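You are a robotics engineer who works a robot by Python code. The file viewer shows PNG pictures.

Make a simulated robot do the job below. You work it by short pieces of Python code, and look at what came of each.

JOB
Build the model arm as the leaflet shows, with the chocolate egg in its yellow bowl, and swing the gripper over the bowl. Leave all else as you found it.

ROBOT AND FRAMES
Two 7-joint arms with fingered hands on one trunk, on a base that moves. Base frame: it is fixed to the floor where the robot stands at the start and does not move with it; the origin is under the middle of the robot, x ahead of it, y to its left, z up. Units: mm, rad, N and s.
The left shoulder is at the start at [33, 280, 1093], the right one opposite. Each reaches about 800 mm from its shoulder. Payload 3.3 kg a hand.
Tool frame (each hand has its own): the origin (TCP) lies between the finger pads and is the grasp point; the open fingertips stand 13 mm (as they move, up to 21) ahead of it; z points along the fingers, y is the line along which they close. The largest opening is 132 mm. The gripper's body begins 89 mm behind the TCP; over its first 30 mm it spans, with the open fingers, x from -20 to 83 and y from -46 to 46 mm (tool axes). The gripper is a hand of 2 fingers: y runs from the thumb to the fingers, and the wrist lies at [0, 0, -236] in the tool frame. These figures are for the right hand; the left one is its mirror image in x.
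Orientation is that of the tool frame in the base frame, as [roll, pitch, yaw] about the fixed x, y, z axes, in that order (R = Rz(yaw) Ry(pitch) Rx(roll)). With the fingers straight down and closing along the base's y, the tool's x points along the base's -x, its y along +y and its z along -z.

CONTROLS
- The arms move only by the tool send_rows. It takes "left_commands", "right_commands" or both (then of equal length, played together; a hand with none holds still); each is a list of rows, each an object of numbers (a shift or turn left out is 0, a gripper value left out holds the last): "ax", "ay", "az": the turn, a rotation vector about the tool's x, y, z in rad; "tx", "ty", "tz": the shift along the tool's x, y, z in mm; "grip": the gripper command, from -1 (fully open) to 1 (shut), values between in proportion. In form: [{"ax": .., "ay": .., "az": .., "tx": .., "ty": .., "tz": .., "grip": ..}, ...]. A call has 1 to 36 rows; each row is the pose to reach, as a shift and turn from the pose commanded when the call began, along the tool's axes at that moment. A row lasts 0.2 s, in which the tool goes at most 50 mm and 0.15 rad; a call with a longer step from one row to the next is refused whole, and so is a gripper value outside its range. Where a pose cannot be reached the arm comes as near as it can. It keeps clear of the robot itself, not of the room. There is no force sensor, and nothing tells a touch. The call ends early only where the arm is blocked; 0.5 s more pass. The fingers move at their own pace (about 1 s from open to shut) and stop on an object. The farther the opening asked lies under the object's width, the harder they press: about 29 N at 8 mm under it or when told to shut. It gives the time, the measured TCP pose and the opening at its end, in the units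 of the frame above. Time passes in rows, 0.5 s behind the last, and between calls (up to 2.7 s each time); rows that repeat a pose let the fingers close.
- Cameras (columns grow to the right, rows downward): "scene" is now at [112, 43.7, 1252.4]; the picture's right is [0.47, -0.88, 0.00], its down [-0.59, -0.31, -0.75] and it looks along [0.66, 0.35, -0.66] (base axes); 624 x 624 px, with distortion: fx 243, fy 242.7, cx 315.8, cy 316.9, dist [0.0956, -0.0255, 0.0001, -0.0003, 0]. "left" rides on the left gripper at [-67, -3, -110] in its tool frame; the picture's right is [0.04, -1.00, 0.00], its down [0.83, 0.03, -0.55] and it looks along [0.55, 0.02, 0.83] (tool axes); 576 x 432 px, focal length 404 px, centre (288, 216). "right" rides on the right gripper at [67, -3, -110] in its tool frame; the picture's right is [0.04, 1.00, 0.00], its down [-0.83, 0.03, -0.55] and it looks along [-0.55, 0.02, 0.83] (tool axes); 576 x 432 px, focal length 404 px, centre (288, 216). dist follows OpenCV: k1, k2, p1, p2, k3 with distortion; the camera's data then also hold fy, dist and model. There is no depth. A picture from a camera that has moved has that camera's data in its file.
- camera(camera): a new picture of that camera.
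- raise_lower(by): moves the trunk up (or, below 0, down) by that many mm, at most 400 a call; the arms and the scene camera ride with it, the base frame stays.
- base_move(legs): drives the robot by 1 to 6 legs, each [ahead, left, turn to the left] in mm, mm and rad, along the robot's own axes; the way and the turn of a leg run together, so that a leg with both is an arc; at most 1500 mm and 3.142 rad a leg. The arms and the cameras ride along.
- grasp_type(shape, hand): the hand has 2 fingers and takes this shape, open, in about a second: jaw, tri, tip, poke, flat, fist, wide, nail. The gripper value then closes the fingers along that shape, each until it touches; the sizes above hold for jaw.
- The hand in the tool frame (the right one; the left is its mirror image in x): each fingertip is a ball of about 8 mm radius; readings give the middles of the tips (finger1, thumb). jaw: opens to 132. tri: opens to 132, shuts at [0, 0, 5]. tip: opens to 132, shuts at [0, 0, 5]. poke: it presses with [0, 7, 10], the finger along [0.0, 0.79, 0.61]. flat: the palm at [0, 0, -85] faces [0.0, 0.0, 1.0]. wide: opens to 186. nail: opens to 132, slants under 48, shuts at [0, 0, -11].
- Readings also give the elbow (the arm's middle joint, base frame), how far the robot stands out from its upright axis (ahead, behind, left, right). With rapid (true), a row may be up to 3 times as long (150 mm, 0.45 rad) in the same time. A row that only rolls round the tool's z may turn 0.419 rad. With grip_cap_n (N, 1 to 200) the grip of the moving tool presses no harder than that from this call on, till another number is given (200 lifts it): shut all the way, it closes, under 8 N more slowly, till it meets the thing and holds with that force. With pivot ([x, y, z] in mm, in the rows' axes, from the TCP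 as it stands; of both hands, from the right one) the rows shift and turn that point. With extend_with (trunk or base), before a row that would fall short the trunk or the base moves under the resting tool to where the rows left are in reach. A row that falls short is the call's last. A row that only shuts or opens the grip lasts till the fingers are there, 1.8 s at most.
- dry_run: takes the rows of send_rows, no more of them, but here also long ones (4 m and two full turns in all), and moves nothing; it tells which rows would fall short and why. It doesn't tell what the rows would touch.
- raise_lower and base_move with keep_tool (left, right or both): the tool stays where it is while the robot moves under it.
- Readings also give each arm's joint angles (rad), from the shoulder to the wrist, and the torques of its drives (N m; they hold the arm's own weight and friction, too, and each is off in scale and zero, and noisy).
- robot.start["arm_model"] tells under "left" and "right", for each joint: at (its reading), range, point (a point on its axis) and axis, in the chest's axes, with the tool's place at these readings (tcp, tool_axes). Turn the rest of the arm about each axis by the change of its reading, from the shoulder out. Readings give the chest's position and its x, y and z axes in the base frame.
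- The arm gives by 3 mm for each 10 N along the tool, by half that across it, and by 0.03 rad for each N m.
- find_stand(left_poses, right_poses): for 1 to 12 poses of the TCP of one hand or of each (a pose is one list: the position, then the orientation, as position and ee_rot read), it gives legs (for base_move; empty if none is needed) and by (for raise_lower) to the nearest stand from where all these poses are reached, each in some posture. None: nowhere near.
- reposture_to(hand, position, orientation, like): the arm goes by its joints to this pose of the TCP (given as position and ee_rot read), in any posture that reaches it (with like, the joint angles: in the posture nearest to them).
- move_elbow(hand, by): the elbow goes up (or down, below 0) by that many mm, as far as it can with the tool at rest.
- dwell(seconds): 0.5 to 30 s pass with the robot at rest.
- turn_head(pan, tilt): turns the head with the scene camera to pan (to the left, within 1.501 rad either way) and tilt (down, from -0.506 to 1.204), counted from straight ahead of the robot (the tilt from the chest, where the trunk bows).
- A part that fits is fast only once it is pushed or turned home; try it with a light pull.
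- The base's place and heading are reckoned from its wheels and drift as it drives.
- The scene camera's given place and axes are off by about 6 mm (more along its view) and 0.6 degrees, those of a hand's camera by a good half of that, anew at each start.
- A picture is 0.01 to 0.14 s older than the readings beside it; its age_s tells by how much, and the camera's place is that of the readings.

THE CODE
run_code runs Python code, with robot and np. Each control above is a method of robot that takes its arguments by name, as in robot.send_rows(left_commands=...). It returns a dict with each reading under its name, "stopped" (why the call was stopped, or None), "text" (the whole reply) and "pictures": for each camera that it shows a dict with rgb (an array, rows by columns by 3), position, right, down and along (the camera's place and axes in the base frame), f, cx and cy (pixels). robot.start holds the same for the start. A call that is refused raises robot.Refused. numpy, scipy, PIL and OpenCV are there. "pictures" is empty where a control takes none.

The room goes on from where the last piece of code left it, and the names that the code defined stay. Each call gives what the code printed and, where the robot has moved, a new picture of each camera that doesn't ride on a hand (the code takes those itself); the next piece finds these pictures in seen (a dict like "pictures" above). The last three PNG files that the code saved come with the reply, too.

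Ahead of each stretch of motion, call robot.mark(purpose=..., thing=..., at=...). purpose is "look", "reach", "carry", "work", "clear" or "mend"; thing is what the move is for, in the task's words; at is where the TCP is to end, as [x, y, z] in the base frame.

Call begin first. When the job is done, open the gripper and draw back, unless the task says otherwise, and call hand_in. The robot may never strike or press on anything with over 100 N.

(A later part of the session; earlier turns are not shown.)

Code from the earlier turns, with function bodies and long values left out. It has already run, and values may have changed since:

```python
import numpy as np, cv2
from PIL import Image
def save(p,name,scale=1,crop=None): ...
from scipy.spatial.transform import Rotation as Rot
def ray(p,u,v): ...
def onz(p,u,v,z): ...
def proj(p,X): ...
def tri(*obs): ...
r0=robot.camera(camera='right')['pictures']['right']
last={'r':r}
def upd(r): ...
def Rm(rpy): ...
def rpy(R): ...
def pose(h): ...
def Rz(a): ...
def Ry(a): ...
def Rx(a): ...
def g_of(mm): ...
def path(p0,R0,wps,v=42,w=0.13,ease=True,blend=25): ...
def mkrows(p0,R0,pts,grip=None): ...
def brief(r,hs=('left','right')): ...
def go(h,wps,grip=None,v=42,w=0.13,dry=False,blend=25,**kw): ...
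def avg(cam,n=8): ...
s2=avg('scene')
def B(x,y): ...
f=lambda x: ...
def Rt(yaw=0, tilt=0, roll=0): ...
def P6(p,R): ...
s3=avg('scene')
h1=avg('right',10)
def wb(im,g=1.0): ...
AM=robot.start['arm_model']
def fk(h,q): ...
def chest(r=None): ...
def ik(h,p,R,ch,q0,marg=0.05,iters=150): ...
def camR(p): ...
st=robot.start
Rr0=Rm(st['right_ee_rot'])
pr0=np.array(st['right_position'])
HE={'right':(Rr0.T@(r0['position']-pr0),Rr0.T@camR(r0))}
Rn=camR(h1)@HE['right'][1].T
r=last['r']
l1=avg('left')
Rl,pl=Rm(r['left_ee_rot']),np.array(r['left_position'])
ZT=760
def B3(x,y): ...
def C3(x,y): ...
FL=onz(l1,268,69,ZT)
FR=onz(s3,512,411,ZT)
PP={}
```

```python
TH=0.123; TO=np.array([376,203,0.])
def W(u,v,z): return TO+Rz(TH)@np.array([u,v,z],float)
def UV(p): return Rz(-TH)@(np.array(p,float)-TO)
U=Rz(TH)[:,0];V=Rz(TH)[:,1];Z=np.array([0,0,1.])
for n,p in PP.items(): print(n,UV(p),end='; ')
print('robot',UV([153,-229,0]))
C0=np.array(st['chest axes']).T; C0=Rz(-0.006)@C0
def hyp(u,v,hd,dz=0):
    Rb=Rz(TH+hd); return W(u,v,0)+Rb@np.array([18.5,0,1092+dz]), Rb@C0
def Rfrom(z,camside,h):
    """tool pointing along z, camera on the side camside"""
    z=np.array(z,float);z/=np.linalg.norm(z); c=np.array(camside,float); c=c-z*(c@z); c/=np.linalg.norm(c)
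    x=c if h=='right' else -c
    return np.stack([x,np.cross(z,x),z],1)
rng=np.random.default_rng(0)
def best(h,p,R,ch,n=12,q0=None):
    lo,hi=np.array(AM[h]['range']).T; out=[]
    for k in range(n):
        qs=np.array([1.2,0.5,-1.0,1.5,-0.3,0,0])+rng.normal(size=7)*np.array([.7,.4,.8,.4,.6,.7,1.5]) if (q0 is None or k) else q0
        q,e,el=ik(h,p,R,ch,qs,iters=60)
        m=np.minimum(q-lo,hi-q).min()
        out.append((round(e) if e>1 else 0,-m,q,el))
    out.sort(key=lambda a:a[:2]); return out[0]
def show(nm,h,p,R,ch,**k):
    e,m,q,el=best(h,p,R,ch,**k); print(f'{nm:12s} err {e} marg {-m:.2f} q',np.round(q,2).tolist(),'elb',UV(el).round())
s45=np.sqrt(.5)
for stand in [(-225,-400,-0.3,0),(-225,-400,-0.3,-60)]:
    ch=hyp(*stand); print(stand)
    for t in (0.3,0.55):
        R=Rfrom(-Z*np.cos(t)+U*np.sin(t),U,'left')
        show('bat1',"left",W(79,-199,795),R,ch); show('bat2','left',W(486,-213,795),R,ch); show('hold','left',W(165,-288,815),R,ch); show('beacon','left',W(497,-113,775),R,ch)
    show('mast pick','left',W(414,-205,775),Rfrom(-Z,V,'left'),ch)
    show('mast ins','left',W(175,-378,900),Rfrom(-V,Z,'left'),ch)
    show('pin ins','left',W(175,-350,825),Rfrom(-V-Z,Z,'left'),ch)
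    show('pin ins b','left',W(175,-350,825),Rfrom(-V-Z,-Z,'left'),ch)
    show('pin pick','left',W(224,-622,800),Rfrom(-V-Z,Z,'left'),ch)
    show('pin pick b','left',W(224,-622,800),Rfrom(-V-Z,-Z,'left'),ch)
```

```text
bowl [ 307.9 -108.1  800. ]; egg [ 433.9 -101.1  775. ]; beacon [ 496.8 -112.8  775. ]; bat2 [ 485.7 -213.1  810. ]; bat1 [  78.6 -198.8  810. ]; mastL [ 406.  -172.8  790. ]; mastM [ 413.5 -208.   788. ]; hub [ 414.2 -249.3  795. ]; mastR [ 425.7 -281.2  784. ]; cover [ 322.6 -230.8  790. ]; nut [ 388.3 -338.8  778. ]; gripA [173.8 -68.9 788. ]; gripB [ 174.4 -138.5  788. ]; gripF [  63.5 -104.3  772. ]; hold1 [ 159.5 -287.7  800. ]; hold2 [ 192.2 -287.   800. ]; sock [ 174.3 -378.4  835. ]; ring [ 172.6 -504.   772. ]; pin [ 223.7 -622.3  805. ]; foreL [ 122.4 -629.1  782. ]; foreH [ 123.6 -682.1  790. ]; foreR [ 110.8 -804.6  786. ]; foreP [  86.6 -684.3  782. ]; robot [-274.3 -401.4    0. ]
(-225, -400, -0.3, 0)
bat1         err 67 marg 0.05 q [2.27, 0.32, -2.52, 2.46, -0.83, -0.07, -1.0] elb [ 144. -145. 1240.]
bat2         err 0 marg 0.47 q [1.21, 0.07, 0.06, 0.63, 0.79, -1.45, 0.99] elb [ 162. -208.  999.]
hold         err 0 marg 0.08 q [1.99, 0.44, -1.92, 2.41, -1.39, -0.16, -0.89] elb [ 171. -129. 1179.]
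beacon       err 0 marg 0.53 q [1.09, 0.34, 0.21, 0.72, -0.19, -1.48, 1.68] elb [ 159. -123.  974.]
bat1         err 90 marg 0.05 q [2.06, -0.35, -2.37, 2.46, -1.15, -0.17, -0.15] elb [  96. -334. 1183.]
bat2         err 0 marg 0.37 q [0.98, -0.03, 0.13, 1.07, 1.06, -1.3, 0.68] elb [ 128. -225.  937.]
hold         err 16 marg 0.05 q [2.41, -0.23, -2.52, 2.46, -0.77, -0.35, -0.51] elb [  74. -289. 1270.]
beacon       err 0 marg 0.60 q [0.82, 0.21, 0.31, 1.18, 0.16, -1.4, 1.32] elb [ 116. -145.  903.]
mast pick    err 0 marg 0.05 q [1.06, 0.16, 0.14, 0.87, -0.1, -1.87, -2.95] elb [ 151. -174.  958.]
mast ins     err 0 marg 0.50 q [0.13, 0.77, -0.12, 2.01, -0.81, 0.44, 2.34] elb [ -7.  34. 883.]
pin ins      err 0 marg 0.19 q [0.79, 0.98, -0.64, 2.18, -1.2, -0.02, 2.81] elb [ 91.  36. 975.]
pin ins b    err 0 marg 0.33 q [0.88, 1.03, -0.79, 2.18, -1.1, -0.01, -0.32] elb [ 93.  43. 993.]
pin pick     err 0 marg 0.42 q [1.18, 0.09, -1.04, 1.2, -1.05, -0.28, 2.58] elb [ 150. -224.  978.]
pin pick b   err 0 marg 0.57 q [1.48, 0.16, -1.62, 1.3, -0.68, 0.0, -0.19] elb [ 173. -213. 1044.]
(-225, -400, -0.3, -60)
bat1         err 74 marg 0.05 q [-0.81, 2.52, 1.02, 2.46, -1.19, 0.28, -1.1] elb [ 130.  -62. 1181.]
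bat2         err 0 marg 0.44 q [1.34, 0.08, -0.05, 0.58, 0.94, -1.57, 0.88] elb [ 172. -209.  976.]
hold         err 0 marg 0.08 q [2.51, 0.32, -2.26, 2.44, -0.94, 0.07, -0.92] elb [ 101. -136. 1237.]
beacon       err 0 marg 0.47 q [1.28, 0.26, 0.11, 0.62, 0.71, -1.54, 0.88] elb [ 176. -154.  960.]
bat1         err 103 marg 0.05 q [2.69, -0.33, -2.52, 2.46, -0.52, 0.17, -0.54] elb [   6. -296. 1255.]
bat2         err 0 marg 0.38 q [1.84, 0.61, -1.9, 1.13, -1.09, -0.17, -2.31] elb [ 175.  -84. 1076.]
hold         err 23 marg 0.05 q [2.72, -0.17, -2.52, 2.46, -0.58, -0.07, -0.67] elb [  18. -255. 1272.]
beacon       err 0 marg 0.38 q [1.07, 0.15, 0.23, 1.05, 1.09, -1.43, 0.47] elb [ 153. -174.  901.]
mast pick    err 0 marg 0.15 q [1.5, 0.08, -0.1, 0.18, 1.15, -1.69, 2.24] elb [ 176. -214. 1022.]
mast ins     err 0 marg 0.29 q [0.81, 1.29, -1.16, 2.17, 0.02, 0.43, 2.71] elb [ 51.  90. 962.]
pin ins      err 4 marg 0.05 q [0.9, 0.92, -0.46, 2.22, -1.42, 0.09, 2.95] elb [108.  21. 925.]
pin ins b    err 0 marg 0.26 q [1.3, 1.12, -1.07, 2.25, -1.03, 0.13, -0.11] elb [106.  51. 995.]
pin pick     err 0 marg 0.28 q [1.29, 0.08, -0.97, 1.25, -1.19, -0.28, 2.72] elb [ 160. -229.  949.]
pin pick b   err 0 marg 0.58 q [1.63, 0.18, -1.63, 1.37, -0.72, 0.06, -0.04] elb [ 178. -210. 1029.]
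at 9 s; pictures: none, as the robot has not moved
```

```python
_M={}
for h in ('left','right'):
    m=AM[h]; A=np.array(m['axis']); A/=np.linalg.norm(A,axis=1)[:,None]
    Ks=np.array([[[0,-a[2],a[1]],[a[2],0,-a[0]],[-a[1],a[0],0]] for a in A])
    _M[h]=(A,np.array(m['point']),Ks,Ks@Ks,np.array(m['at']),np.array(m['tcp']),np.array(m['tool_axes']).T,*np.array(m['range']).T)
I3=np.eye(3)
def fk(h,q):
    A,Pn,Ks,K2,at,tcp,TA,lo,hi=_M[h]; d=np.array(q)-at
    Ri=I3+np.sin(d)[:,None,None]*Ks+(1-np.cos(d))[:,None,None]*K2
    R=I3;t=np.zeros(3);pts=np.zeros((7,3));axs=np.zeros((7,3))
    for i in range(7):
        pts[i]=R@Pn[i]+t;axs[i]=R@A[i]; R=R@Ri[i]; t=pts[i]-R@Pn[i]
    return R@tcp+t,R@TA,pts,axs
def ik(h,p,R,ch,q0,iters=60,marg=0.03):
    c,C=ch; pt=C.T@(np.array(p)-c); Rq=C.T@R; lo,hi=_M[h][-2:]; q=np.clip(np.array(q0,float),lo+marg,hi-marg)
    for it in range(iters):
        x,Rr,pts,axs=fk(h,q)
        e=np.r_[pt-x,200*cv2.Rodrigues(Rq@Rr.T)[0].ravel()]
        J=np.vstack([np.cross(axs,x-pts).T,200*axs.T])
        dl,dh=q-lo,hi-q
        wt=np.clip(np.minimum(dl,dh)/0.3,0.1,1)
        Jp=(wt[:,None]*J.T)@np.linalg.inv((J*wt)@J.T+30*np.eye(6))
        g=(np.exp(-dl/0.25)-np.exp(-dh/0.25))*(0.5 if it<iters-8 else 0)
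        dq=Jp@e+g-Jp@(J@g)
        dq*=min(1,0.35/max(np.abs(dq).max(),1e-9)); q=np.clip(q+dq,lo+marg,hi-marg)
    return q,np.linalg.norm(e),c+C@pts[3]
def best(h,p,R,ch,n=4,q0=None):
    lo,hi=_M[h][-2:]; out=[]
    seeds=[[1.5,.5,-1.5,1.7,-.7,0,0],[1.5,.5,-1.5,1.7,-.7,0,2.2],[1.5,.5,-1.5,1.7,-.7,0,-2.2],[.8,.4,0,1.3,0,-1,0]]
    for qs in (seeds[:n] if q0 is None else [q0]):
        q,e,el=ik(h,p,R,ch,qs); m=np.minimum(q-lo,hi-q).min()
        out.append((round(e) if e>1.5 else 0,-m,q,el))
    out.sort(key=lambda a:a[:2]); return out[0]
def sc(h,p,R,ch):
    e,m,q,el=best(h,p,R,ch); return -e/100 if e else round(-m,2)
def Rf(t,h='left',side=1): return Rfrom(-Z*np.cos(t)+U*np.sin(t),U*side,h)
import time; t0=time.time()
for stand in [(-274,-401,0,0),(-240,-400,-0.15,0),(-240,-400,-0.3,0),(-225,-400,-0.2,0),(-225,-400,-0.3,0),(-210,-400,-0.15,0),(-260,-400,-0.4,0)]:
    ch=hyp(*stand); o={}
    o['bat1']=sc('left',W(79,-199,795),Rf(-0.1),ch); o['bat1s']=sc('left',W(79,-199,795),Rfrom(-Z-0.5*V,Z,'left'),ch); o['hold0']=sc('left',W(192,-288,815),Rf(0),ch)
    o['bat2']=sc('left',W(486,-213,795),Rf(0.35),ch); o['hold.35']=sc('left',W(160,-288,815),Rf(0.35),ch)
    o['mast']=sc('left',W(414,-205,775),Rfrom(-Z,V,'left'),ch); o['ins']=sc('left',W(175,-378,900),Rfrom(-V,Z,'left'),ch)
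    o['pinp']=sc('left',W(224,-622,800),Rfrom(-V-Z,Z,'left'),ch); o['pini']=sc('left',W(175,-350,825),Rfrom(-V-Z,-Z,'left'),ch)
    print(stand,{k:float(v) for k,v in o.items()})
print(time.time()-t0)
```

```text
(-274, -401, 0, 0) {'bat1': 0.38, 'bat1s': 0.29, 'hold0': 0.37, 'bat2': -0.75, 'hold.35': 0.4, 'mast': -1.2, 'ins': 0.68, 'pinp': -0.79, 'pini': 0.78}
(-240, -400, -0.15, 0) {'bat1': 0.23, 'bat1s': 0.12, 'hold0': 0.39, 'bat2': -0.13, 'hold.35': 0.29, 'mast': -0.22, 'ins': 0.63, 'pinp': 0.24, 'pini': 0.56}
(-240, -400, -0.3, 0) {'bat1': 0.04, 'bat1s': -0.23, 'hold0': 0.36, 'bat2': 0.53, 'hold.35': 0.1, 'mast': 0.34, 'ins': 0.54, 'pinp': 0.43, 'pini': 0.38}
(-225, -400, -0.2, 0) {'bat1': 0.1, 'bat1s': -0.09, 'hold0': 0.39, 'bat2': 0.51, 'hold.35': 0.17, 'mast': 0.28, 'ins': 0.59, 'pinp': 0.35, 'pini': 0.43}
(-225, -400, -0.3, 0) {'bat1': -0.22, 'bat1s': -0.48, 'hold0': 0.36, 'bat2': 0.45, 'hold.35': 0.04, 'mast': 0.29, 'ins': 0.48, 'pinp': 0.4, 'pini': 0.32}
(-210, -400, -0.15, 0) {'bat1': 0.09, 'bat1s': -0.13, 'hold0': 0.4, 'bat2': 0.46, 'hold.35': 0.17, 'mast': 0.3, 'ins': 0.59, 'pinp': 0.29, 'pini': 0.43}
(-260, -400, -0.4, 0) {'bat1': -0.1, 'bat1s': -0.25, 'hold0': 0.31, 'bat2': 0.5, 'hold.35': 0.05, 'mast': 0.32, 'ins': 0.52, 'pinp': 0.41, 'pini': 0.35}
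4.864275932312012
at 9 s; pictures: none, as the robot has not moved
```

```python
def camPose(h,cam,tgt,top):
    """tool pose that puts the hand camera at cam, looking at tgt; top: camera above the hand"""
    a=np.array(tgt,float)-cam; a/=np.linalg.norm(a)
    rt=np.cross(a,Z); rt/=np.linalg.norm(rt)
    if not top: rt=-rt
    dn=np.cross(a,rt)
    if top: rt,dn=-rt,-dn
    if not top: rt,dn=-rt,-dn
    return None
def camPose(h,cam,tgt,top):
    a=np.array(tgt,float)-cam; a/=np.linalg.norm(a)
    up=Z-a*(Z@a); up/=np.linalg.norm(up); s=1 if top else -1
    al=np.arctan2(.553,.833)
    z=a*np.cos(al)+s*up*np.sin(al); c=s*up*np.cos(al)-a*np.sin(al)
    R=Rfrom(z,c,h); return cam-R@np.array([67 if h=='right' else -67,-3,-110]),R
pR,RR=camPose('right',W(5,-570,990),W(175,-340,810),False); print(UV(pR))
go('right',[(pR,RR)],dry=True)
ch=chest()
RL=Rf(0,'left',-1)
for p in (W(79,-199,900),W(79,-199,795),W(192,-288,860),W(192,-288,810)):
    show('l','left',p,RL,ch,n=4)
show('r','right',pR,RR,ch,q0=last['r']['right_joint angles'])
```

```text
[  65.7 -482.8  917.2]
9 every row is in reach
right fingertips at the last pose, as now bent (base frame): [[438.0, -236.0, 915.0], [567.0, -308.0, 916.0]]
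l            err 0 marg 0.36 q [2.37, 0.45, -2.1, 2.06, -1.1, 0.5, 1.56] elb [ -23.  -23. 1264.]
l            err 0 marg 0.39 q [2.05, 0.44, -2.12, 2.05, -1.08, 0.17, 1.56] elb [  21.  -25. 1188.]
l            err 0 marg 0.37 q [2.11, -0.01, -2.2, 1.27, -1.1, 0.63, 1.29] elb [  30. -151. 1209.]
l            err 0 marg 0.37 q [1.98, 0.01, -2.17, 1.26, -1.1, 0.51, 1.28] elb [  43. -149. 1174.]
r            err 0 marg 0.23 q [2.27, 0.41, -1.83, 2.28, -0.94, 0.09, 1.0] elb [ -16. -778. 1250.]
at 9 s; pictures: scene
```

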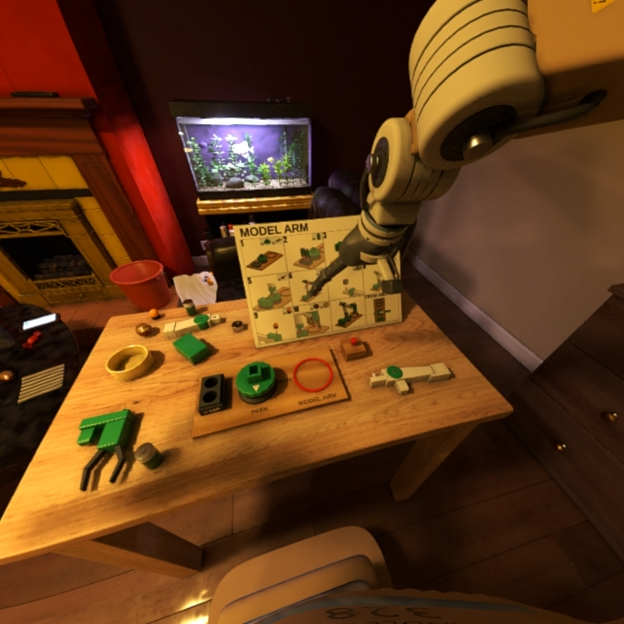

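```python
PICS={}; STN=[1]
def snap(cam,name,n=6):
    p=avg(cam,n); p['cam']=cam; p['stn']=STN[0]; p['name']=name
    if cam!='scene':
        p['tcp']=pose(cam); P_,R_=p['tcp']
        print(name,'he',R_.T@(p['position']-P_),np.round(Rot.from_matrix((R_.T@camR(p))@HE[cam][1].T).as_rotvec(),4).tolist())
    PICS[name]=p; return p
for nm,p,c,s_ in [('s2',s2,'scene',0),('s3',s3,'scene',1),('r0',r0,'right',0),('h1',h1,'right',1),('l1',l1,'left',1)]:
    p['cam']=c;p['stn']=s_;p['name']=nm;PICS[nm]=p
def up(p): return p['rgb'][::-1,::-1].copy()
robot.mark(purpose='clear',thing='leaflet',at=pR.tolist())
go('right',[(pR,RR)]); print('err',pose('right')[0]-pR)
r2=snap('right','r2')
p=W(79,-199,900)
robot.mark(purpose='reach',thing='first battery',at=p.tolist())
r=upd(robot.reposture_to(hand='left',position=p.tolist(),orientation=rpy(RL).tolist(),like=[2.2,0.45,-1.95,2.06,-1.2,0.4,1.56])); brief(r); print('err',pose('left')[0]-p)
l2=snap('left','l2')
save(up(r2),'a.png',2); save(up(l2),'b.png',2)
```

```text
t 11.8 stopped None base [152.9, -229.2, 0.117] chest [169.1, -225.6, 1092.3]
right [500.3, -273.5, 920.5] [-3.139, 0.432, -2.078] open 131.8 q [2.398, 0.421, -1.979, 2.321, -0.792, 0.096, 1.004] elbow [437.3, -574.2, 1274.2]
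err [-0.2 -5.4  3.3]
r2 he [  66.7   -3.5 -111.5] [0.0, 0.0011, 0.0012]
Traceback (most recent call last):
  File "code21", line 17, in <module>
    r=upd(robot.reposture_to(hand='left',position=p.tolist(),orientation=rpy(RL).tolist(),like=[2.2,0.45,-1.95,2.06,-1.2,0.4,1.56])); brief(r); print('err',pose('left')[0]-p)
          ~~~~~~~~~~~~~~~~~~^^^^^^^^^^^^^^^^^^^^^^^^^^^^^^^^^^^^^^^^^^^^^^^^^^^^^^^^^^^^^^^^^^^^^^^^^^^^^^^^^^^^^^^^^^^^^^^^^^^^^^^
Refused: it found no way there; nothing moved
at 12 s; pictures: scene
```

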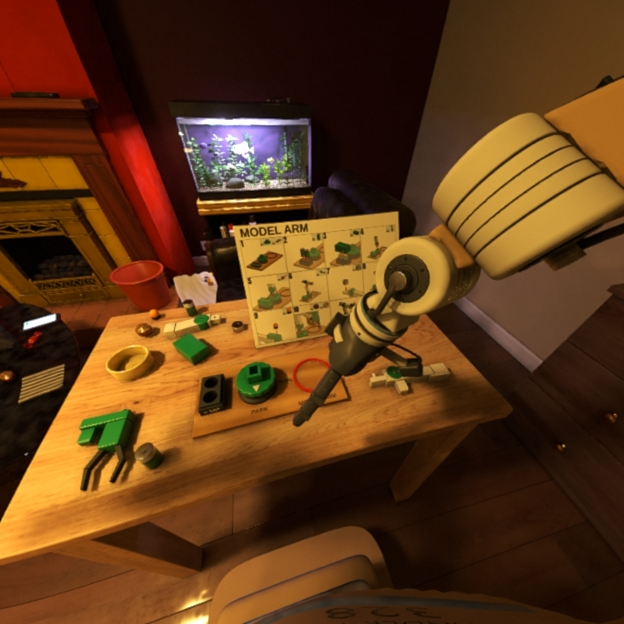

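```python
def jpath(h,q0,q1,n=11,pr=False):
    c,C=chest(); X=np.array([c+C@fk(h,np.array(q0)*(1-t)+np.array(q1)*t)[0] for t in np.linspace(0,1,n)])
    a,b=X[0],X[-1]; d=b-a; t=np.clip((X-a)@d/(d@d),0,1); dev=np.linalg.norm(X-a-t[:,None]*d,axis=1).max()
    if pr: print([UV(x).round().tolist() for x in X])
    return round(dev),round(min(a[2],b[2])-X[:,2].min())
q0=last['r']['left_joint angles']; ch=chest()
def ikn(h,p,R,ch,q0):
    c,C=ch; pt=C.T@(np.array(p)-c); Rq=C.T@R; lo,hi=_M[h][-2:]; q=np.clip(np.array(q0,float),lo+.02,hi-.02)
    for it in range(40):
        x,Rr,pts,axs=fk(h,q); e=np.r_[pt-x,200*cv2.Rodrigues(Rq@Rr.T)[0].ravel()]
        if np.linalg.norm(e)<.2: break
        J=np.vstack([np.cross(axs,x-pts).T,200*axs.T]); wt=np.clip(np.minimum(q-lo,hi-q)/0.3,0.05,1)
        dq=(wt[:,None]*J.T)@np.linalg.solve((J*wt)@J.T+30*np.eye(6),e); dq*=min(1,0.3/np.abs(dq).max()); q=np.clip(q+dq,lo+.02,hi-.02)
    return q,np.linalg.norm(e),c+C@pts[3]
for p in (W(79,-199,900),W(79,-150,900),W(60,-60,900),W(100,-100,950)):
  for like in ([2.2,0.45,-1.95,2.06,-1.2,0.4,1.56],[1.8,0.8,-1.6,2.06,-1.4,0.0,1.56],[2.7,0.2,-2.3,2.06,-.7,0.6,1.56]):
    q,e,el=ikn('left',p,RL,ch,like); print(UV(p),np.round(q,2).tolist(),round(e),jpath('left',q0,q))
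q,e,el=ikn('left',W(79,-199,900),RL,ch,[2.2,0.45,-1.95,2.06,-1.2,0.4,1.56]); jpath('left',q0,q,pr=True)
save(up(r2),'a.png',2)
```

```text
[  79. -199.  900.] [2.26, 0.47, -1.96, 2.03, -1.25, 0.46, 1.53] 0 (50, 6)
[  79. -199.  900.] [2.12, 0.5, -1.75, 2.01, -1.45, 0.41, 1.5] 0 (56, 8)
[  79. -199.  900.] [2.56, 0.29, -2.43, 2.07, -0.72, 0.56, 1.64] 0 (113, 10)
[  79. -150.  900.] [2.3, 0.62, -2.02, 2.07, -1.28, 0.45, 1.41] 0 (57, 12)
[  79. -150.  900.] [2.17, 0.65, -1.82, 2.05, -1.45, 0.41, 1.38] 0 (59, 12)
[  79. -150.  900.] [2.6, 0.41, -2.51, 2.11, -0.77, 0.54, 1.5] 0 (120, 17)
[ 60. -60. 900.] [2.42, 0.89, -2.14, 2.13, -1.38, 0.43, 1.15] 0 (66, 21)
[ 60. -60. 900.] [2.35, 0.91, -2.05, 2.13, -1.45, 0.41, 1.14] 0 (67, 21)
[ 60. -60. 900.] [2.66, 0.74, -2.55, 2.15, -1.05, 0.48, 1.19] 0 (112, 22)
[ 100. -100.  950.] [2.45, 0.67, -2.11, 1.89, -1.39, 0.59, 1.11] 0 (75, 35)
[ 100. -100.  950.] [2.41, 0.68, -2.04, 1.88, -1.45, 0.56, 1.1] 0 (69, 36)
[ 100. -100.  950.] [2.69, 0.5, -2.55, 1.95, -0.95, 0.7, 1.22] 0 (126, 37)
[[12.0, -17.0, 999.0], [8.0, 9.0, 991.0], [9.0, 9.0, 969.0], [19.0, -15.0, 945.0], [34.0, -59.0, 926.0], [46.0, -115.0, 917.0], [50.0, -171.0, 913.0], [48.0, -214.0, 908.0], [46.0, -237.0, 900.0], [54.0, -231.0, 894.0], [79.0, -199.0, 900.0]]
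at 12 s; pictures: a.png
```

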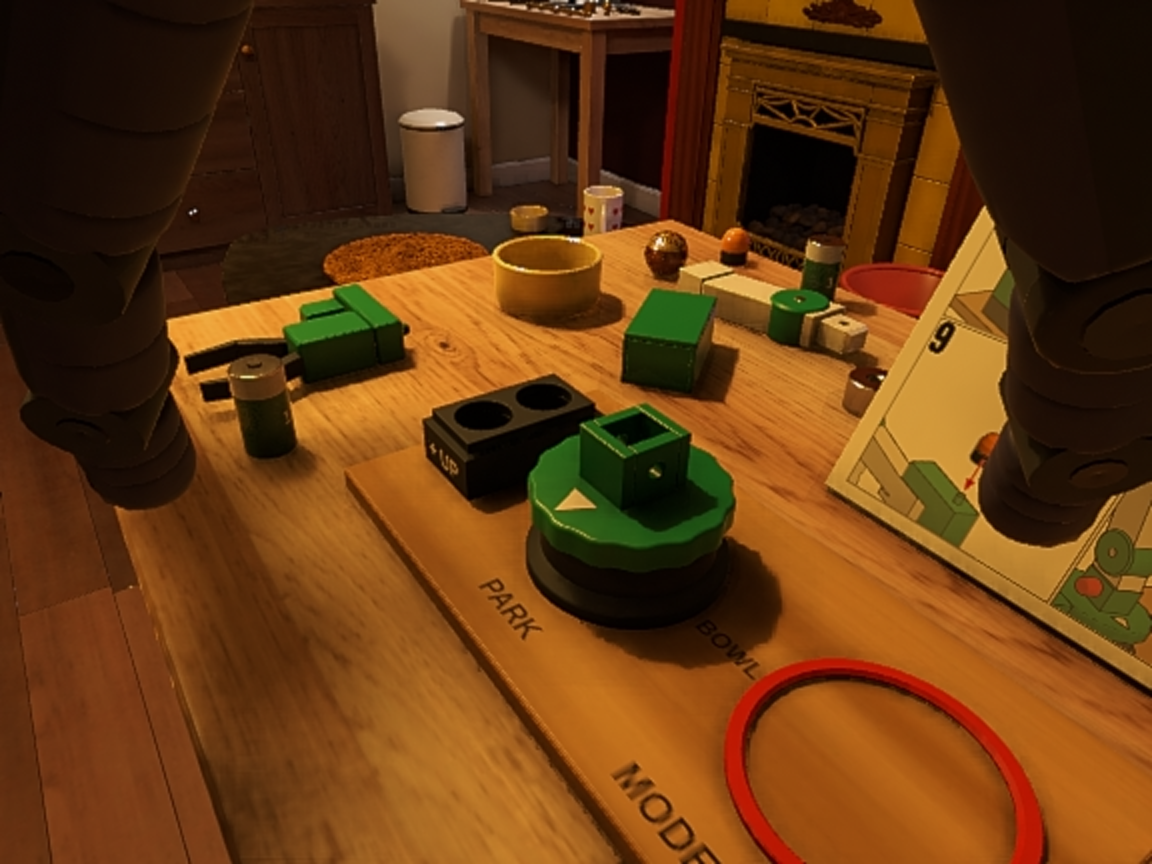

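```python
p0,R0=pose('left')
for sgn in (1,-1):
    go('left',[((p0+W(79,-199,900))/2,Rz(sgn*np.pi/2)@R0),(W(79,-199,900),RL)],dry=True,v=80,w=0.3)
go('left',[(W(79,-199,900),Rf(0))],dry=True)
print(rpy(RL).round(3).tolist())
c,C=chest()
for t in np.linspace(0,1,6):
    x,Rr,pts,_=fk('left',np.array(q0)*(1-t)+q*t); print(np.round(Rz(-TH)@(C@Rr)[:,2],2).tolist(),np.round(Rz(-TH)@(C@Rr)[:,0],2).tolist(),UV(c+C@pts[3]))
```

```text
12 left hand would fall short: row 11, 12 (row 11: joint 2, 5 at its end (1 is at the shoulder); short by 15.0 mm and 0.192 rad; another posture of the arm reaches the last pose; with extend_with the robot looks for a place from which the rows are in reach)
left fingertips at the last pose, as now bent (base frame): [[488.0, -60.0, 896.0], [469.0, 88.0, 896.0]]
12 left hand would fall short: row 5, 6, 7, 8, 9, 10, 11, 12 (row 5: joint 2, 7 at its end (1 is at the shoulder); short by 6.0 mm and 0.105 rad; another posture of the arm reaches the last pose; with extend_with the robot looks for a place from which the rows are in reach)
left fingertips at the last pose, as now bent (base frame): [[488.0, -60.0, 896.0], [469.0, 88.0, 896.0]]
7 left hand would fall short: row 7 (row 7: joint 2, 5 at its end (1 is at the shoulder); short by 21.0 mm and 0.0 rad; another posture of the arm reaches the last pose; with extend_with the robot looks for a place from which the rows are in reach)
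left fingertips at the last pose, as now bent (base frame): [[470.0, 87.0, 896.0], [488.0, -61.0, 896.0]]
[3.142, 0.0, 0.123]
[0.0, -0.0, -1.0] [-1.0, 0.01, -0.0] [-195.8   61.1 1316.3]
[0.17, -0.34, -0.92] [-0.56, -0.81, 0.2] [-259.1  139.8 1221.5]
[0.16, -0.64, -0.75] [0.08, -0.75, 0.65] [-225.7  169.5 1114.6]
[-0.03, -0.72, -0.69] [0.57, -0.58, 0.58] [-123.7  146.3 1075.4]
[-0.17, -0.49, -0.85] [0.85, -0.51, 0.12] [ -30.6   79.3 1131.6]
[-0.0, 0.0, -1.0] [1.0, -0.0, 0.0] [ -13.   -14.7 1243.5]
at 12 s; pictures: scene
```

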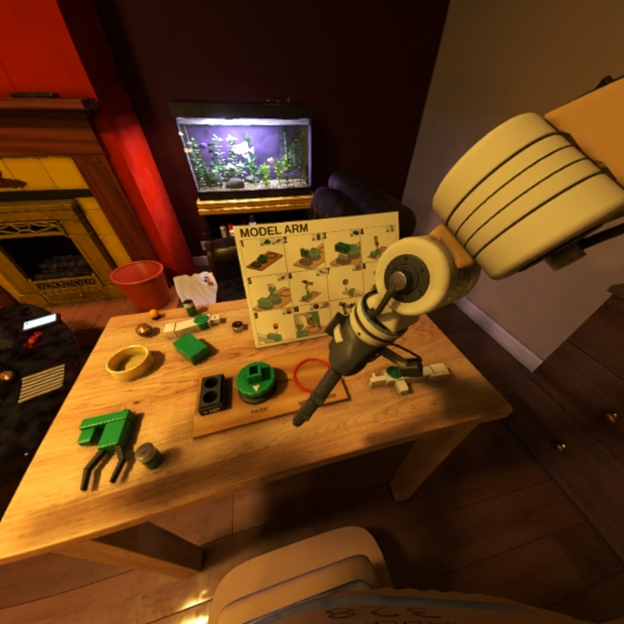

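```python
done=False
for p in (W(79,-185,910),W(79,-140,930),W(70,-80,950)):
  for like in ([2.3,0.5,-2.0,2.06,-1.2,0.4,1.5],[2.7,0.2,-2.3,2.06,-.7,0.6,1.56]):
    q,e,el=ikn('left',p,RL,ch,like)
    try:
        robot.mark(purpose='reach',thing='first battery',at=p.tolist())
        r=upd(robot.reposture_to(hand='left',position=p.tolist(),orientation=rpy(RL).tolist(),like=q.tolist())); brief(r); print('err',pose('left')[0]-p); done=True
    except robot.Refused as ex: print(UV(p),np.round(q,2).tolist(),ex)
    if done: break
  if done: break
if done:
    l2=snap('left','l2'); save(up(l2),'b.png',2)
```

```text
[  79. -185.  910.] [2.32, 0.5, -2.0, 2.04, -1.23, 0.5, 1.5] it found no way there; nothing moved
[  79. -185.  910.] [2.6, 0.33, -2.45, 2.08, -0.74, 0.58, 1.6] it found no way there; nothing moved
[  79. -140.  930.] [2.41, 0.62, -2.06, 2.04, -1.29, 0.55, 1.35] it found no way there; nothing moved
[  79. -140.  930.] [2.68, 0.44, -2.52, 2.08, -0.82, 0.63, 1.44] it found no way there; nothing moved
[ 70. -80. 950.] [2.54, 0.77, -2.15, 2.04, -1.39, 0.59, 1.14] it found no way there; nothing moved
[ 70. -80. 950.] [2.76, 0.61, -2.55, 2.07, -1.02, 0.67, 1.21] it found no way there; nothing moved
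at 12 s; pictures: scene
```

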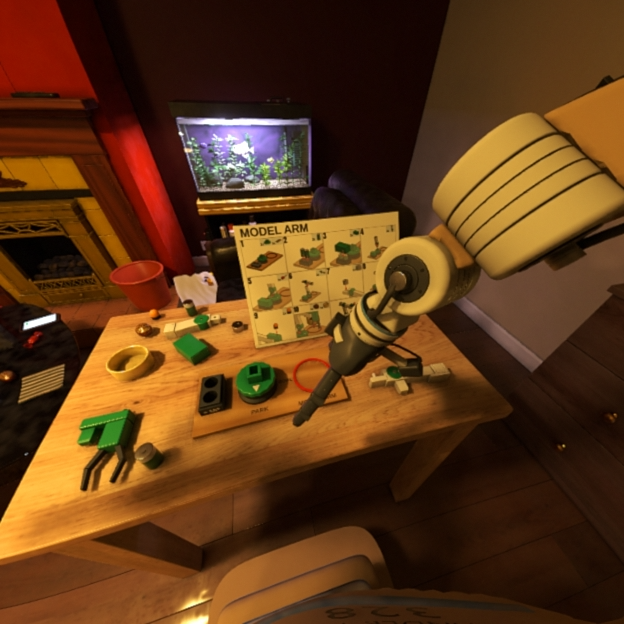

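```python
done=False
cands=[]
for yaw in (np.pi/2,0):
    for p in (W(79,-170,930),):
        R=Rz(yaw)@Rf(0); q,e,el=ikn('left',p,R,ch,[2.3,0.5,-2.0,2.06,-1.2,0.4,-1.6+yaw]); cands.append((p,R,q))
cands.append((W(79,-185,910),RL,None))
for p,R,q in cands:
    try:
        robot.mark(purpose='reach',thing='first battery',at=p.tolist())
        kw={} if q is None else dict(like=q.tolist())
        r=upd(robot.reposture_to(hand='left',position=p.tolist(),orientation=rpy(R).tolist(),**kw)); brief(r); print('err',pose('left')[0]-p); done=True
    except robot.Refused as ex: print(UV(p),None if q is None else np.round(q,2).tolist(),ex)
    if done: break
if done:
    l2=snap('left','l2'); save(up(l2),'b.png',2)
```

```text
[  79. -170.  930.] [2.38, 0.54, -2.01, 2.03, -1.27, 0.55, -0.13] it found no way there; nothing moved
[  79. -170.  930.] [2.38, 0.54, -2.01, 2.03, -1.27, 0.55, -1.7] it found no way there; nothing moved
[  79. -185.  910.] None it found no way there; nothing moved
at 12 s; pictures: scene
```

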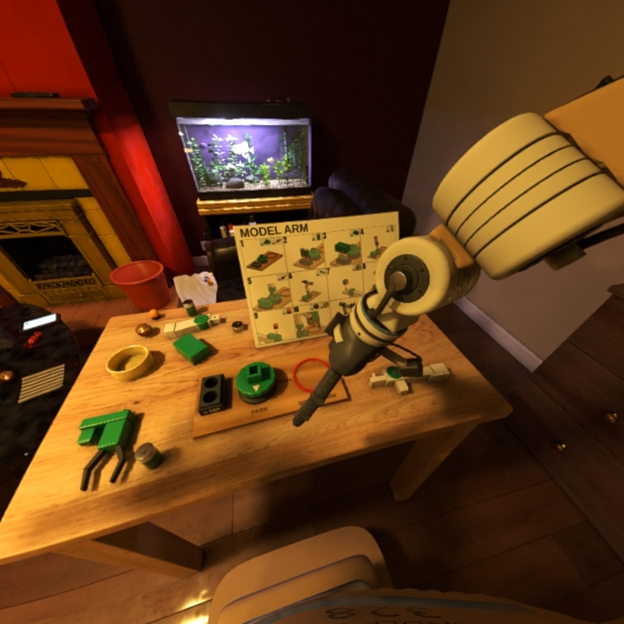

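```python
done=False; cands=[]
for p in (W(70,-190,920),W(50,-100,960),W(10,-20,990)):
  for sv,like in ((0.5,[1.3,0.9,-1.1,2.1,-1.3,0.2,-1.0]),(1.0,[0.7,1.1,-0.5,2.1,-1.2,0.2,-1.0]),(2.0,[0.2,1.0,-0.1,2.1,-1.0,0.3,-1.0])):
    for cs in (-U,-Z,U):
        R=Rfrom(-Z-sv*V,cs,'left'); 
        lk=np.array(like); lk[6]={0:1.3,1:-0.3,2:-1.8}[[i for i,a in enumerate((-U,-Z,U)) if a is cs or np.allclose(a,cs)][0]]
        q,e,el=ikn('left',p,R,ch,lk)
        if e<1: cands.append((p,R,q,sv))
print(len(cands))
for p,R,q,sv in cands:
    try:
        robot.mark(purpose='reach',thing='first battery',at=p.tolist())
        r=upd(robot.reposture_to(hand='left',position=p.tolist(),orientation=rpy(R).tolist(),like=q.tolist())); print(UV(p),sv); brief(r); print('err',pose('left')[0]-p); done=True
    except robot.Refused as ex: print(UV(p),sv,np.round(q,2).tolist(),jpath('left',q0,q),ex)
    if done: break
if done:
    l2=snap('left','l2'); save(up(l2),'b.png',2)
```

```text
21
[  70. -190.  920.] 0.5
t 16.1 stopped None base [152.9, -229.2, 0.117] chest [170.8, -226.9, 1094.6]
left [469.8, 22.8, 921.1] [2.673, 0.002, 0.12] open 131.9 q [1.813, 0.979, -1.333, 2.124, -1.384, 0.454, 1.292] elbow [307.5, 296.4, 1130.6]
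right [500.2, -276.1, 919.9] [-3.139, 0.432, -2.078] open 131.8 q [2.395, 0.422, -1.981, 2.327, -0.792, 0.089, 1.005] elbow [437.1, -575.5, 1277.0]
err [ 1.  -0.2  1.1]
l2 he [ -68.8   -2.7 -108.5] [0.0021, -0.0004, -0.0003]
at 16 s; pictures: scene, b.png
```

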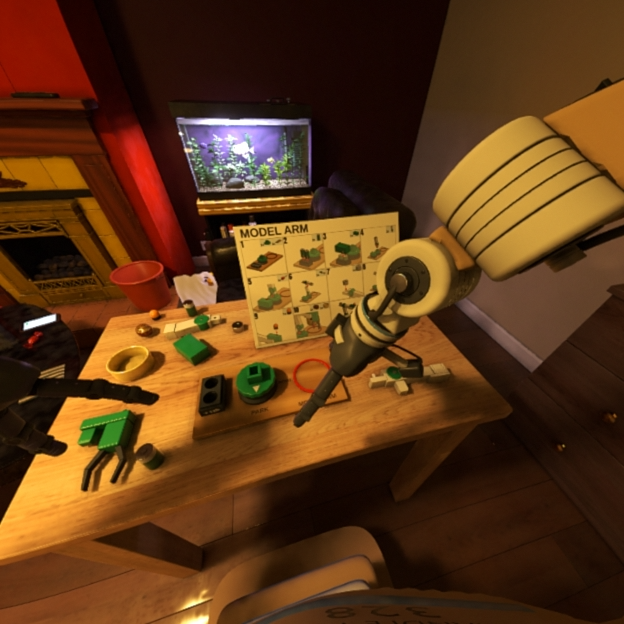

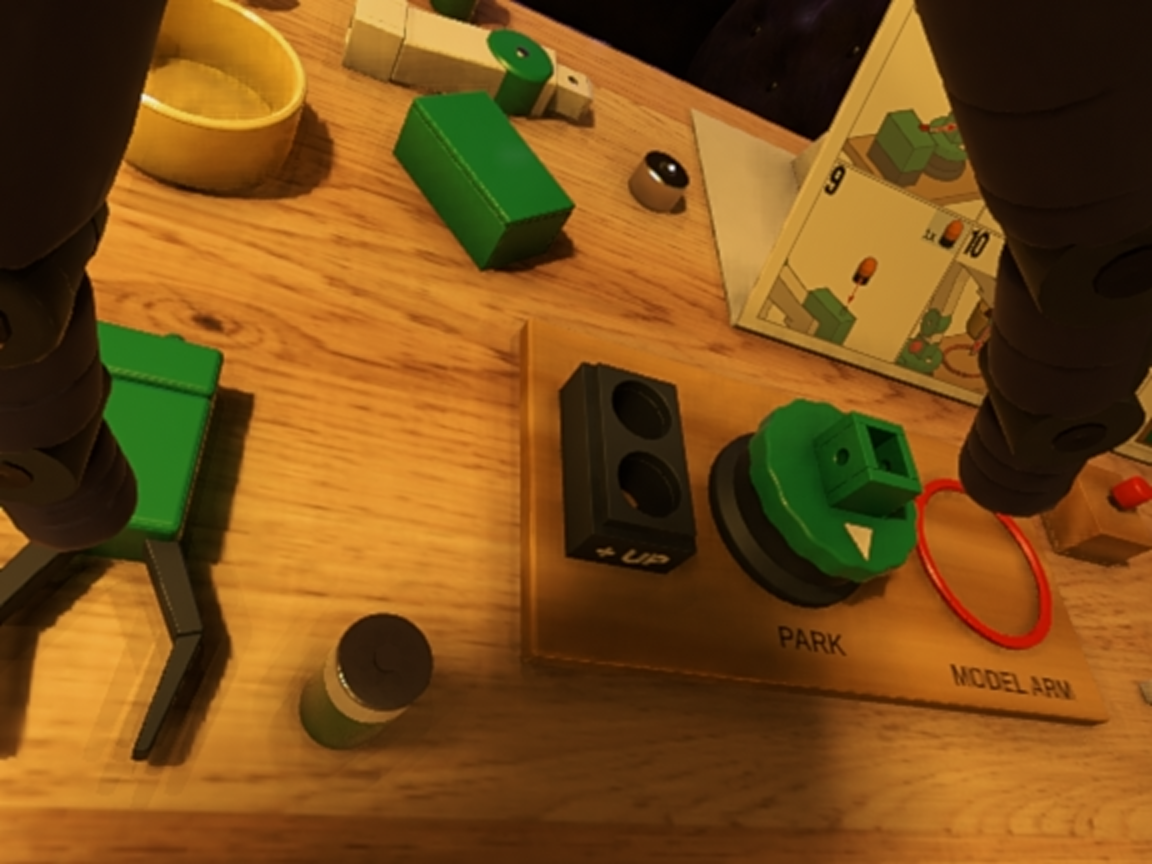

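```python
r3=snap('right','r3')
print(r2['position'],r3['position'],np.round(Rot.from_matrix(camR(r2).T@camR(r3)).as_rotvec(),4).tolist())
def gray(p): return cv2.cvtColor(p['rgb'],cv2.COLOR_RGB2GRAY).astype(np.float32)
for (x,y) in [(260,190),(420,250),(250,330),(330,130),(170,60)]:
    a=gray(r2)[y-32:y+32,x-32:x+32];b=gray(r3)[y-32:y+32,x-32:x+32]
    sh,_=cv2.phaseCorrelate(a,b,cv2.createHanningWindow((64,64),cv2.CV_32F))
    X=onz(r2,x,y,785); print((x,y),np.round(sh,2),np.round(proj(r3,X)-[x,y],2))
for k in range(3): print(robot.camera(camera='left')['pictures']['left']['position'])
def zoom(p,box,s,name=None,gain=1.0,gam=1.0,pts=None,lines=None,flip=False,grid=10):
    x0,y0,x1,y1=[int(a) for a in box]
    M=np.array([[s,0,-s*x0],[0,s,-s*y0]],float)
    if flip: M=np.array([[-s,0,s*x1],[0,-s,s*y1]],float)
    im=cv2.warpAffine(p['rgb'],M,(int((x1-x0)*s),int((y1-y0)*s)),flags=cv2.INTER_CUBIC)
    im=np.clip(255*((im/255.)*gain)**gam,0,255).astype(np.uint8).copy()
    T=lambda q:(np.atleast_2d(q)@M[:,:2].T+M[:,2])
    if lines:
        for L in lines: cv2.polylines(im,[(T(L)*16).round().astype(np.int32)],False,(0,255,255),1,cv2.LINE_AA,4)
    if pts is not None:
        for q in T(pts): cv2.drawMarker(im,(int(round(q[0])),int(round(q[1]))),(255,0,255),cv2.MARKER_CROSS,9,1)
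    if name: Image.fromarray(im).save(name)
    return im
zoom(l2,(100,130,310,280),7,'a.png',gam=0.6,flip=True)
zoom(r3,(200,140,380,270),8,'b.png',gam=0.6,flip=True)
```

```text
r3 he [  66.2   -2.1 -110.1] [-0.0, 0.0006, 0.0009]
[ 451.  -368.8  993.8] [ 450.2 -369.9  992.2] [-0.0006, 0.0002, -0.0003]
(260, 190) [1.1 0.7] [-0.3  2.1]
(420, 250) [0.5 0.3] [-0.4  1.6]
(250, 330) [0.8 0.1] [-0.2  0.8]
(330, 130) [0.6 0.9] [-0.4  2.7]
(170, 60) [0.8 1.1] [-0.3  3.3]
[ 395.5   65.6 1016.8]
[ 395.5   65.6 1016.8]
[ 395.5   65.6 1016.8]
at 16 s; pictures: a.png, b.png
```

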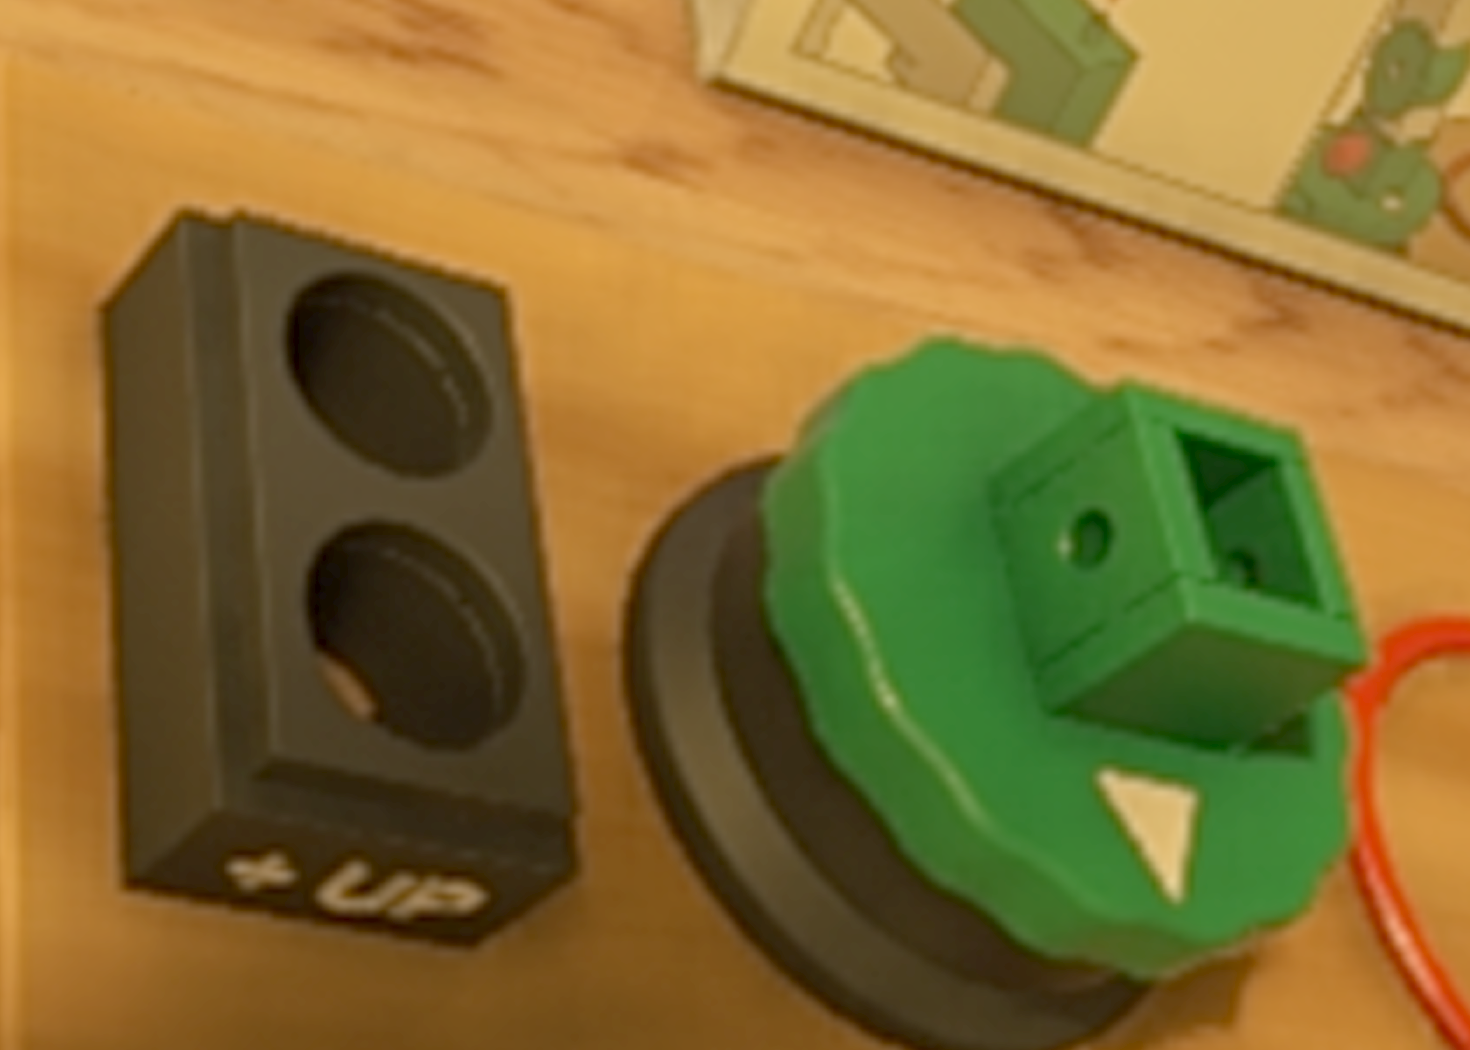

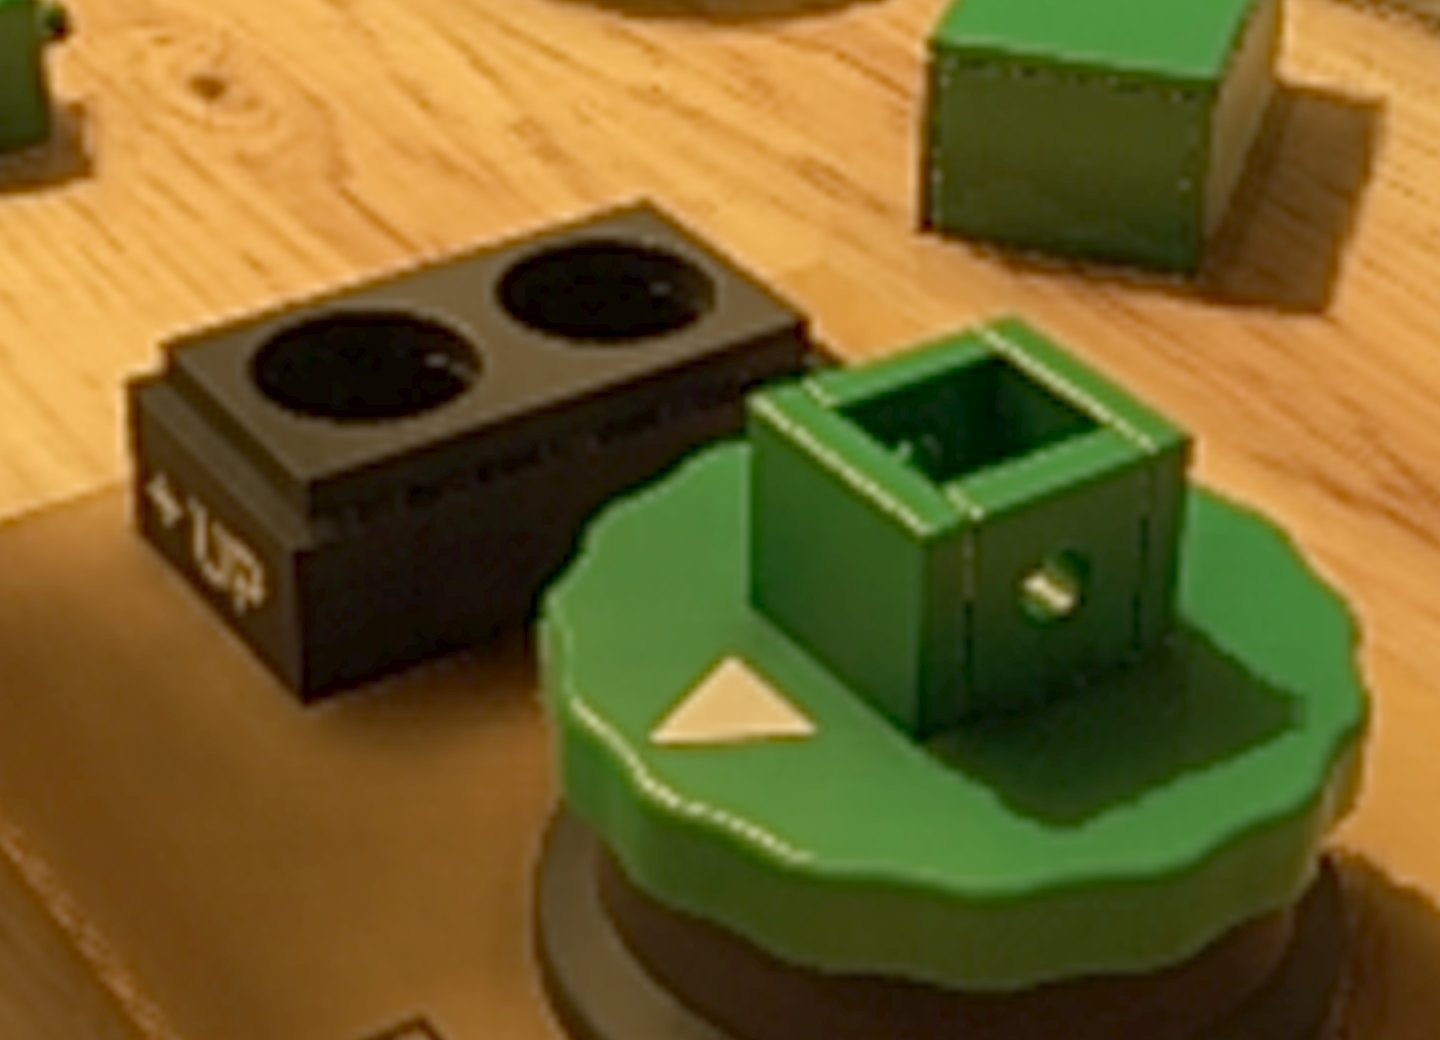

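```python
# ---- map frame = table frame (u,v,z) of station 1 ----
G=dict(zt=760.,zp=772.,leaf=np.array([400.,0.0,0.52]))   # leaflet: u at v=-600,z=760; yaw; lean
DC={c:np.zeros(6) for c in ('left','right','scene')}; SO={0:np.zeros(3),1:np.zeros(3)}
for p in PICS.values(): p.setdefault('n',np.zeros(6))
RT=Rz(-TH)
def rv(v): return cv2.Rodrigues(np.array(v,float))[0]
def cam_map(p,dc=None,so=None,n=None):
    dc=DC[p['cam']] if dc is None else dc; so=SO[p['stn']] if so is None else so; n=p['n'] if n is None else n
    if 'R0' not in p:
        Uu,_,Vt=np.linalg.svd(camR(p)); p['R0']=Uu@Vt
    R=RT@p['R0']; o=RT@(p['position']-TO)
    o=o+R@dc[:3]+n[:3]; R=rv(n[3:])@R@rv(dc[3:])
    S=Rz(so[2]); c0=np.array([170,-380,0.])
    return S@(o-c0)+c0+[so[0],so[1],0],S@R
def MC(p):
    if isinstance(p,str): p=PICS[p]
    o,R=cam_map(p); q={k:p[k] for k in ('f','cx','cy','rgb','fy','dist') if k in p}
    q.update(position=o,right=R[:,0],down=R[:,1],along=R[:,2]); return q
def plane(nm,g=None):
    g=g or G
    if nm=='T': return np.array([0,0,g['zt']]),np.array([1.,0,0]),np.array([0,1.,0])
    if nm=='P': return np.array([0,0,g['zp']]),np.array([1.,0,0]),np.array([0,1.,0])
    a=g['leaf']; return np.array([a[0],-600,760.]),Rz(a[1])@np.array([np.sin(a[2]),0,np.cos(a[2])]),Rz(a[1])@np.array([0,1.,0])
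EXT={'T':(5,535,-875,-5),'P':(112,240,-558,-255),'L':(5,300,-210,205)}
RES=0.7
def ortho(p,nm):
    q=MC(p); o,e1,e2=plane(nm); a0,a1,b0,b1=EXT[nm]
    A,Bb=np.meshgrid(np.arange(a0,a1,RES),np.arange(b0,b1,RES),indexing='ij')
    X=o+A[...,None]*e1+Bb[...,None]*e2; Xf=X.reshape(-1,3)
    uv=proj(q,Xf).reshape(A.shape+(2,)).astype(np.float32); dz=((Xf-q['position'])@q['along']).reshape(A.shape)
    H,Wd=p['rgb'].shape[:2]
    ok=(dz>20)&(uv[...,0]>2)&(uv[...,0]<Wd-3)&(uv[...,1]>2)&(uv[...,1]<H-3)
    rr=np.linalg.norm(Xf-q['position'],axis=1).reshape(A.shape); ok&=dz/rr>0.45
    g=np.log(gray(p)+12); im=cv2.remap(g,uv[...,0],uv[...,1],cv2.INTER_CUBIC)
    rgb=cv2.remap(p['rgb'],uv[...,0],uv[...,1],cv2.INTER_LINEAR)
    ok&=(rgb[...,0]>35)&(rgb[...,0].astype(int)>rgb[...,1])if nm!='L' else True
    if nm=='T': ok&=~((A>100)&(A<252)&(Bb>-570)&(Bb<-243))&~((A>305)&(Bb<-385)&(Bb>-825))
    if nm=='P': ok&=((A-174)**2+(Bb+378)**2>44**2)&~((Bb>-312)&(Bb<-262)&(A>133)&(A<220))
    im=cv2.GaussianBlur(im,(0,0),1.0)-cv2.GaussianBlur(im,(0,0),5)
    return im,ok,rgb
MT={}
def nrm(p,uv):
    uv=np.atleast_2d(uv).astype(float)
    if 'dist' in p:
        K=np.array([[p['f'],0,p['cx']],[0,p['fy'],p['cy']],[0,0,1]]); xy=cv2.undistortPointsIter(uv[:,None],K,np.array(p['dist'],float),None,None,(3,100,1e-9))[:,0]
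    else: xy=(uv-[p['cx'],p['cy']])/p['f']
    return np.c_[xy,np.ones(len(xy))]
def match(a,b,S=10,hw=16,thr=0.7,cache=None):
    cache={} if cache is None else cache; cnt={}
    for nm in 'TPL':
        for k in (a,b):
            if (k,nm) not in cache: cache[k,nm]=ortho(PICS[k],nm)
        ia,oa,_=cache[a,nm]; ib,ob,_=cache[b,nm]; o,e1,e2=plane(nm); a0,_,b0,_=EXT[nm]
        ok=cv2.boxFilter((oa&ob).astype(np.float32),-1,(2*hw+1,2*hw+1))>0.97
        out=[]; step=16 if nm=='P' else 24
        for i in range(hw+S,ia.shape[0]-hw-S-1,step):
            for j in range(hw+S,ia.shape[1]-hw-S-1,step):
                if not ok[i,j]: continue
                c=cv2.matchTemplate(ib[i-hw-S:i+hw+S+1,j-hw-S:j+hw+S+1],ia[i-hw:i+hw+1,j-hw:j+hw+1],cv2.TM_CCOEFF_NORMED)
                y,x=np.unravel_index(c.argmax(),c.shape)
                if c[y,x]<thr or min(x,y)==0 or max(x,y)==2*S: continue
                g=np.array([c[y+1,x]-c[y-1,x],c[y,x+1]-c[y,x-1]])/2
                hxy=(c[y+1,x+1]+c[y-1,x-1]-c[y+1,x-1]-c[y-1,x+1])/4
                Hh=-np.array([[c[y+1,x]+c[y-1,x]-2*c[y,x],hxy],[hxy,c[y,x+1]+c[y,x-1]-2*c[y,x]]],float)
                ev,E=np.linalg.eigh(Hh)
                if ev[0]<=1e-4: continue
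                d=np.linalg.solve(Hh,g)
                if np.abs(d).max()>1.5: continue
                d=d+[y-S,x-S]; sg=np.sqrt(0.15**2+RES**2*max(1-c[y,x],.05)/ev/12)
                Xa=o+(a0+i*RES)*e1+(b0+j*RES)*e2; Xb=Xa+RES*(d[0]*e1+d[1]*e2)
                out.append((Xa,Xb,(E/sg).T))
        cnt[nm]=len(out)
        if len(out)>=3:
            ra=nrm(PICS[a],proj(MC(a),np.array([x[0] for x in out]))); rb=nrm(PICS[b],proj(MC(b),np.array([x[1] for x in out])))
            MT[a,b,nm]=(ra,rb,np.array([x[2] for x in out]))
        else: MT.pop((a,b,nm),None)
    return cnt
OBS={}; PT={}   # manual points
def addobs(pt,pic,uv): OBS[pt,pic]=nrm(PICS[pic],uv)[0]
def za(X,Y): return (310-X/7,280-Y/7)
def zb(X,Y): return (380-X/8,270-Y/8)
for k,a,b in [('tri0',(1180,907),(648,742)),('tri1',(1095,768),(733,654)),('tri2',(1199,793),(820,733)),('sBL',(1175,428),(990,357)),('sBR',(1277,460),(1105,425)),('sFR',(1330,613),(945,485)),('hfar',(388,375),(605,292)),('hnear',(415,635),(366,366)),('hBL',(236,213),(645,198)),('hBR',(505,290),(808,320))]:
    addobs(k,'l2',za(*a)); addobs(k,'r3',zb(*b))
    PT[k],e=tri((MC('l2'),*za(*a)),(MC('r3'),*zb(*b))); print(k,PT[k],e)
print(tri((MC('l2'),*za(705,78)),(MC('r3'),575-826/2,431-486/2)))
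ims=[ortho(PICS[k],'T')[2][::-1,::-1] for k in ('l2','r3')]
save(np.vstack(ims),'a.png')
```

```text
tri0 [ 130.6 -378.1  810.8] [2.2, 2.2]
tri1 [ 145.9 -370.3  810.6] [1.6, 1.6]
tri2 [ 145.3 -385.5  811.1] [1.6, 1.6]
sBL [ 176.7 -369.6  834.3] [0.7, 0.7]
sBR [ 177.2 -385.8  834.3] [1.3, 1.3]
sFR [ 157.3 -386.8  834.6] [1.8, 1.8]
hfar [ 184.2 -286.8  799.7] [1.3, 1.3]
hnear [ 151.  -286.8  799.6] [1.6, 1.6]
hBL [ 201.6 -268.6  799.6] [1.3, 1.3]
hBR [ 201.6 -305.   799.3] [1.2, 1.2]
(array([ 292.4, -379.8,  759.7]), [1.3, 1.3])
at 16 s; pictures: a.png
```

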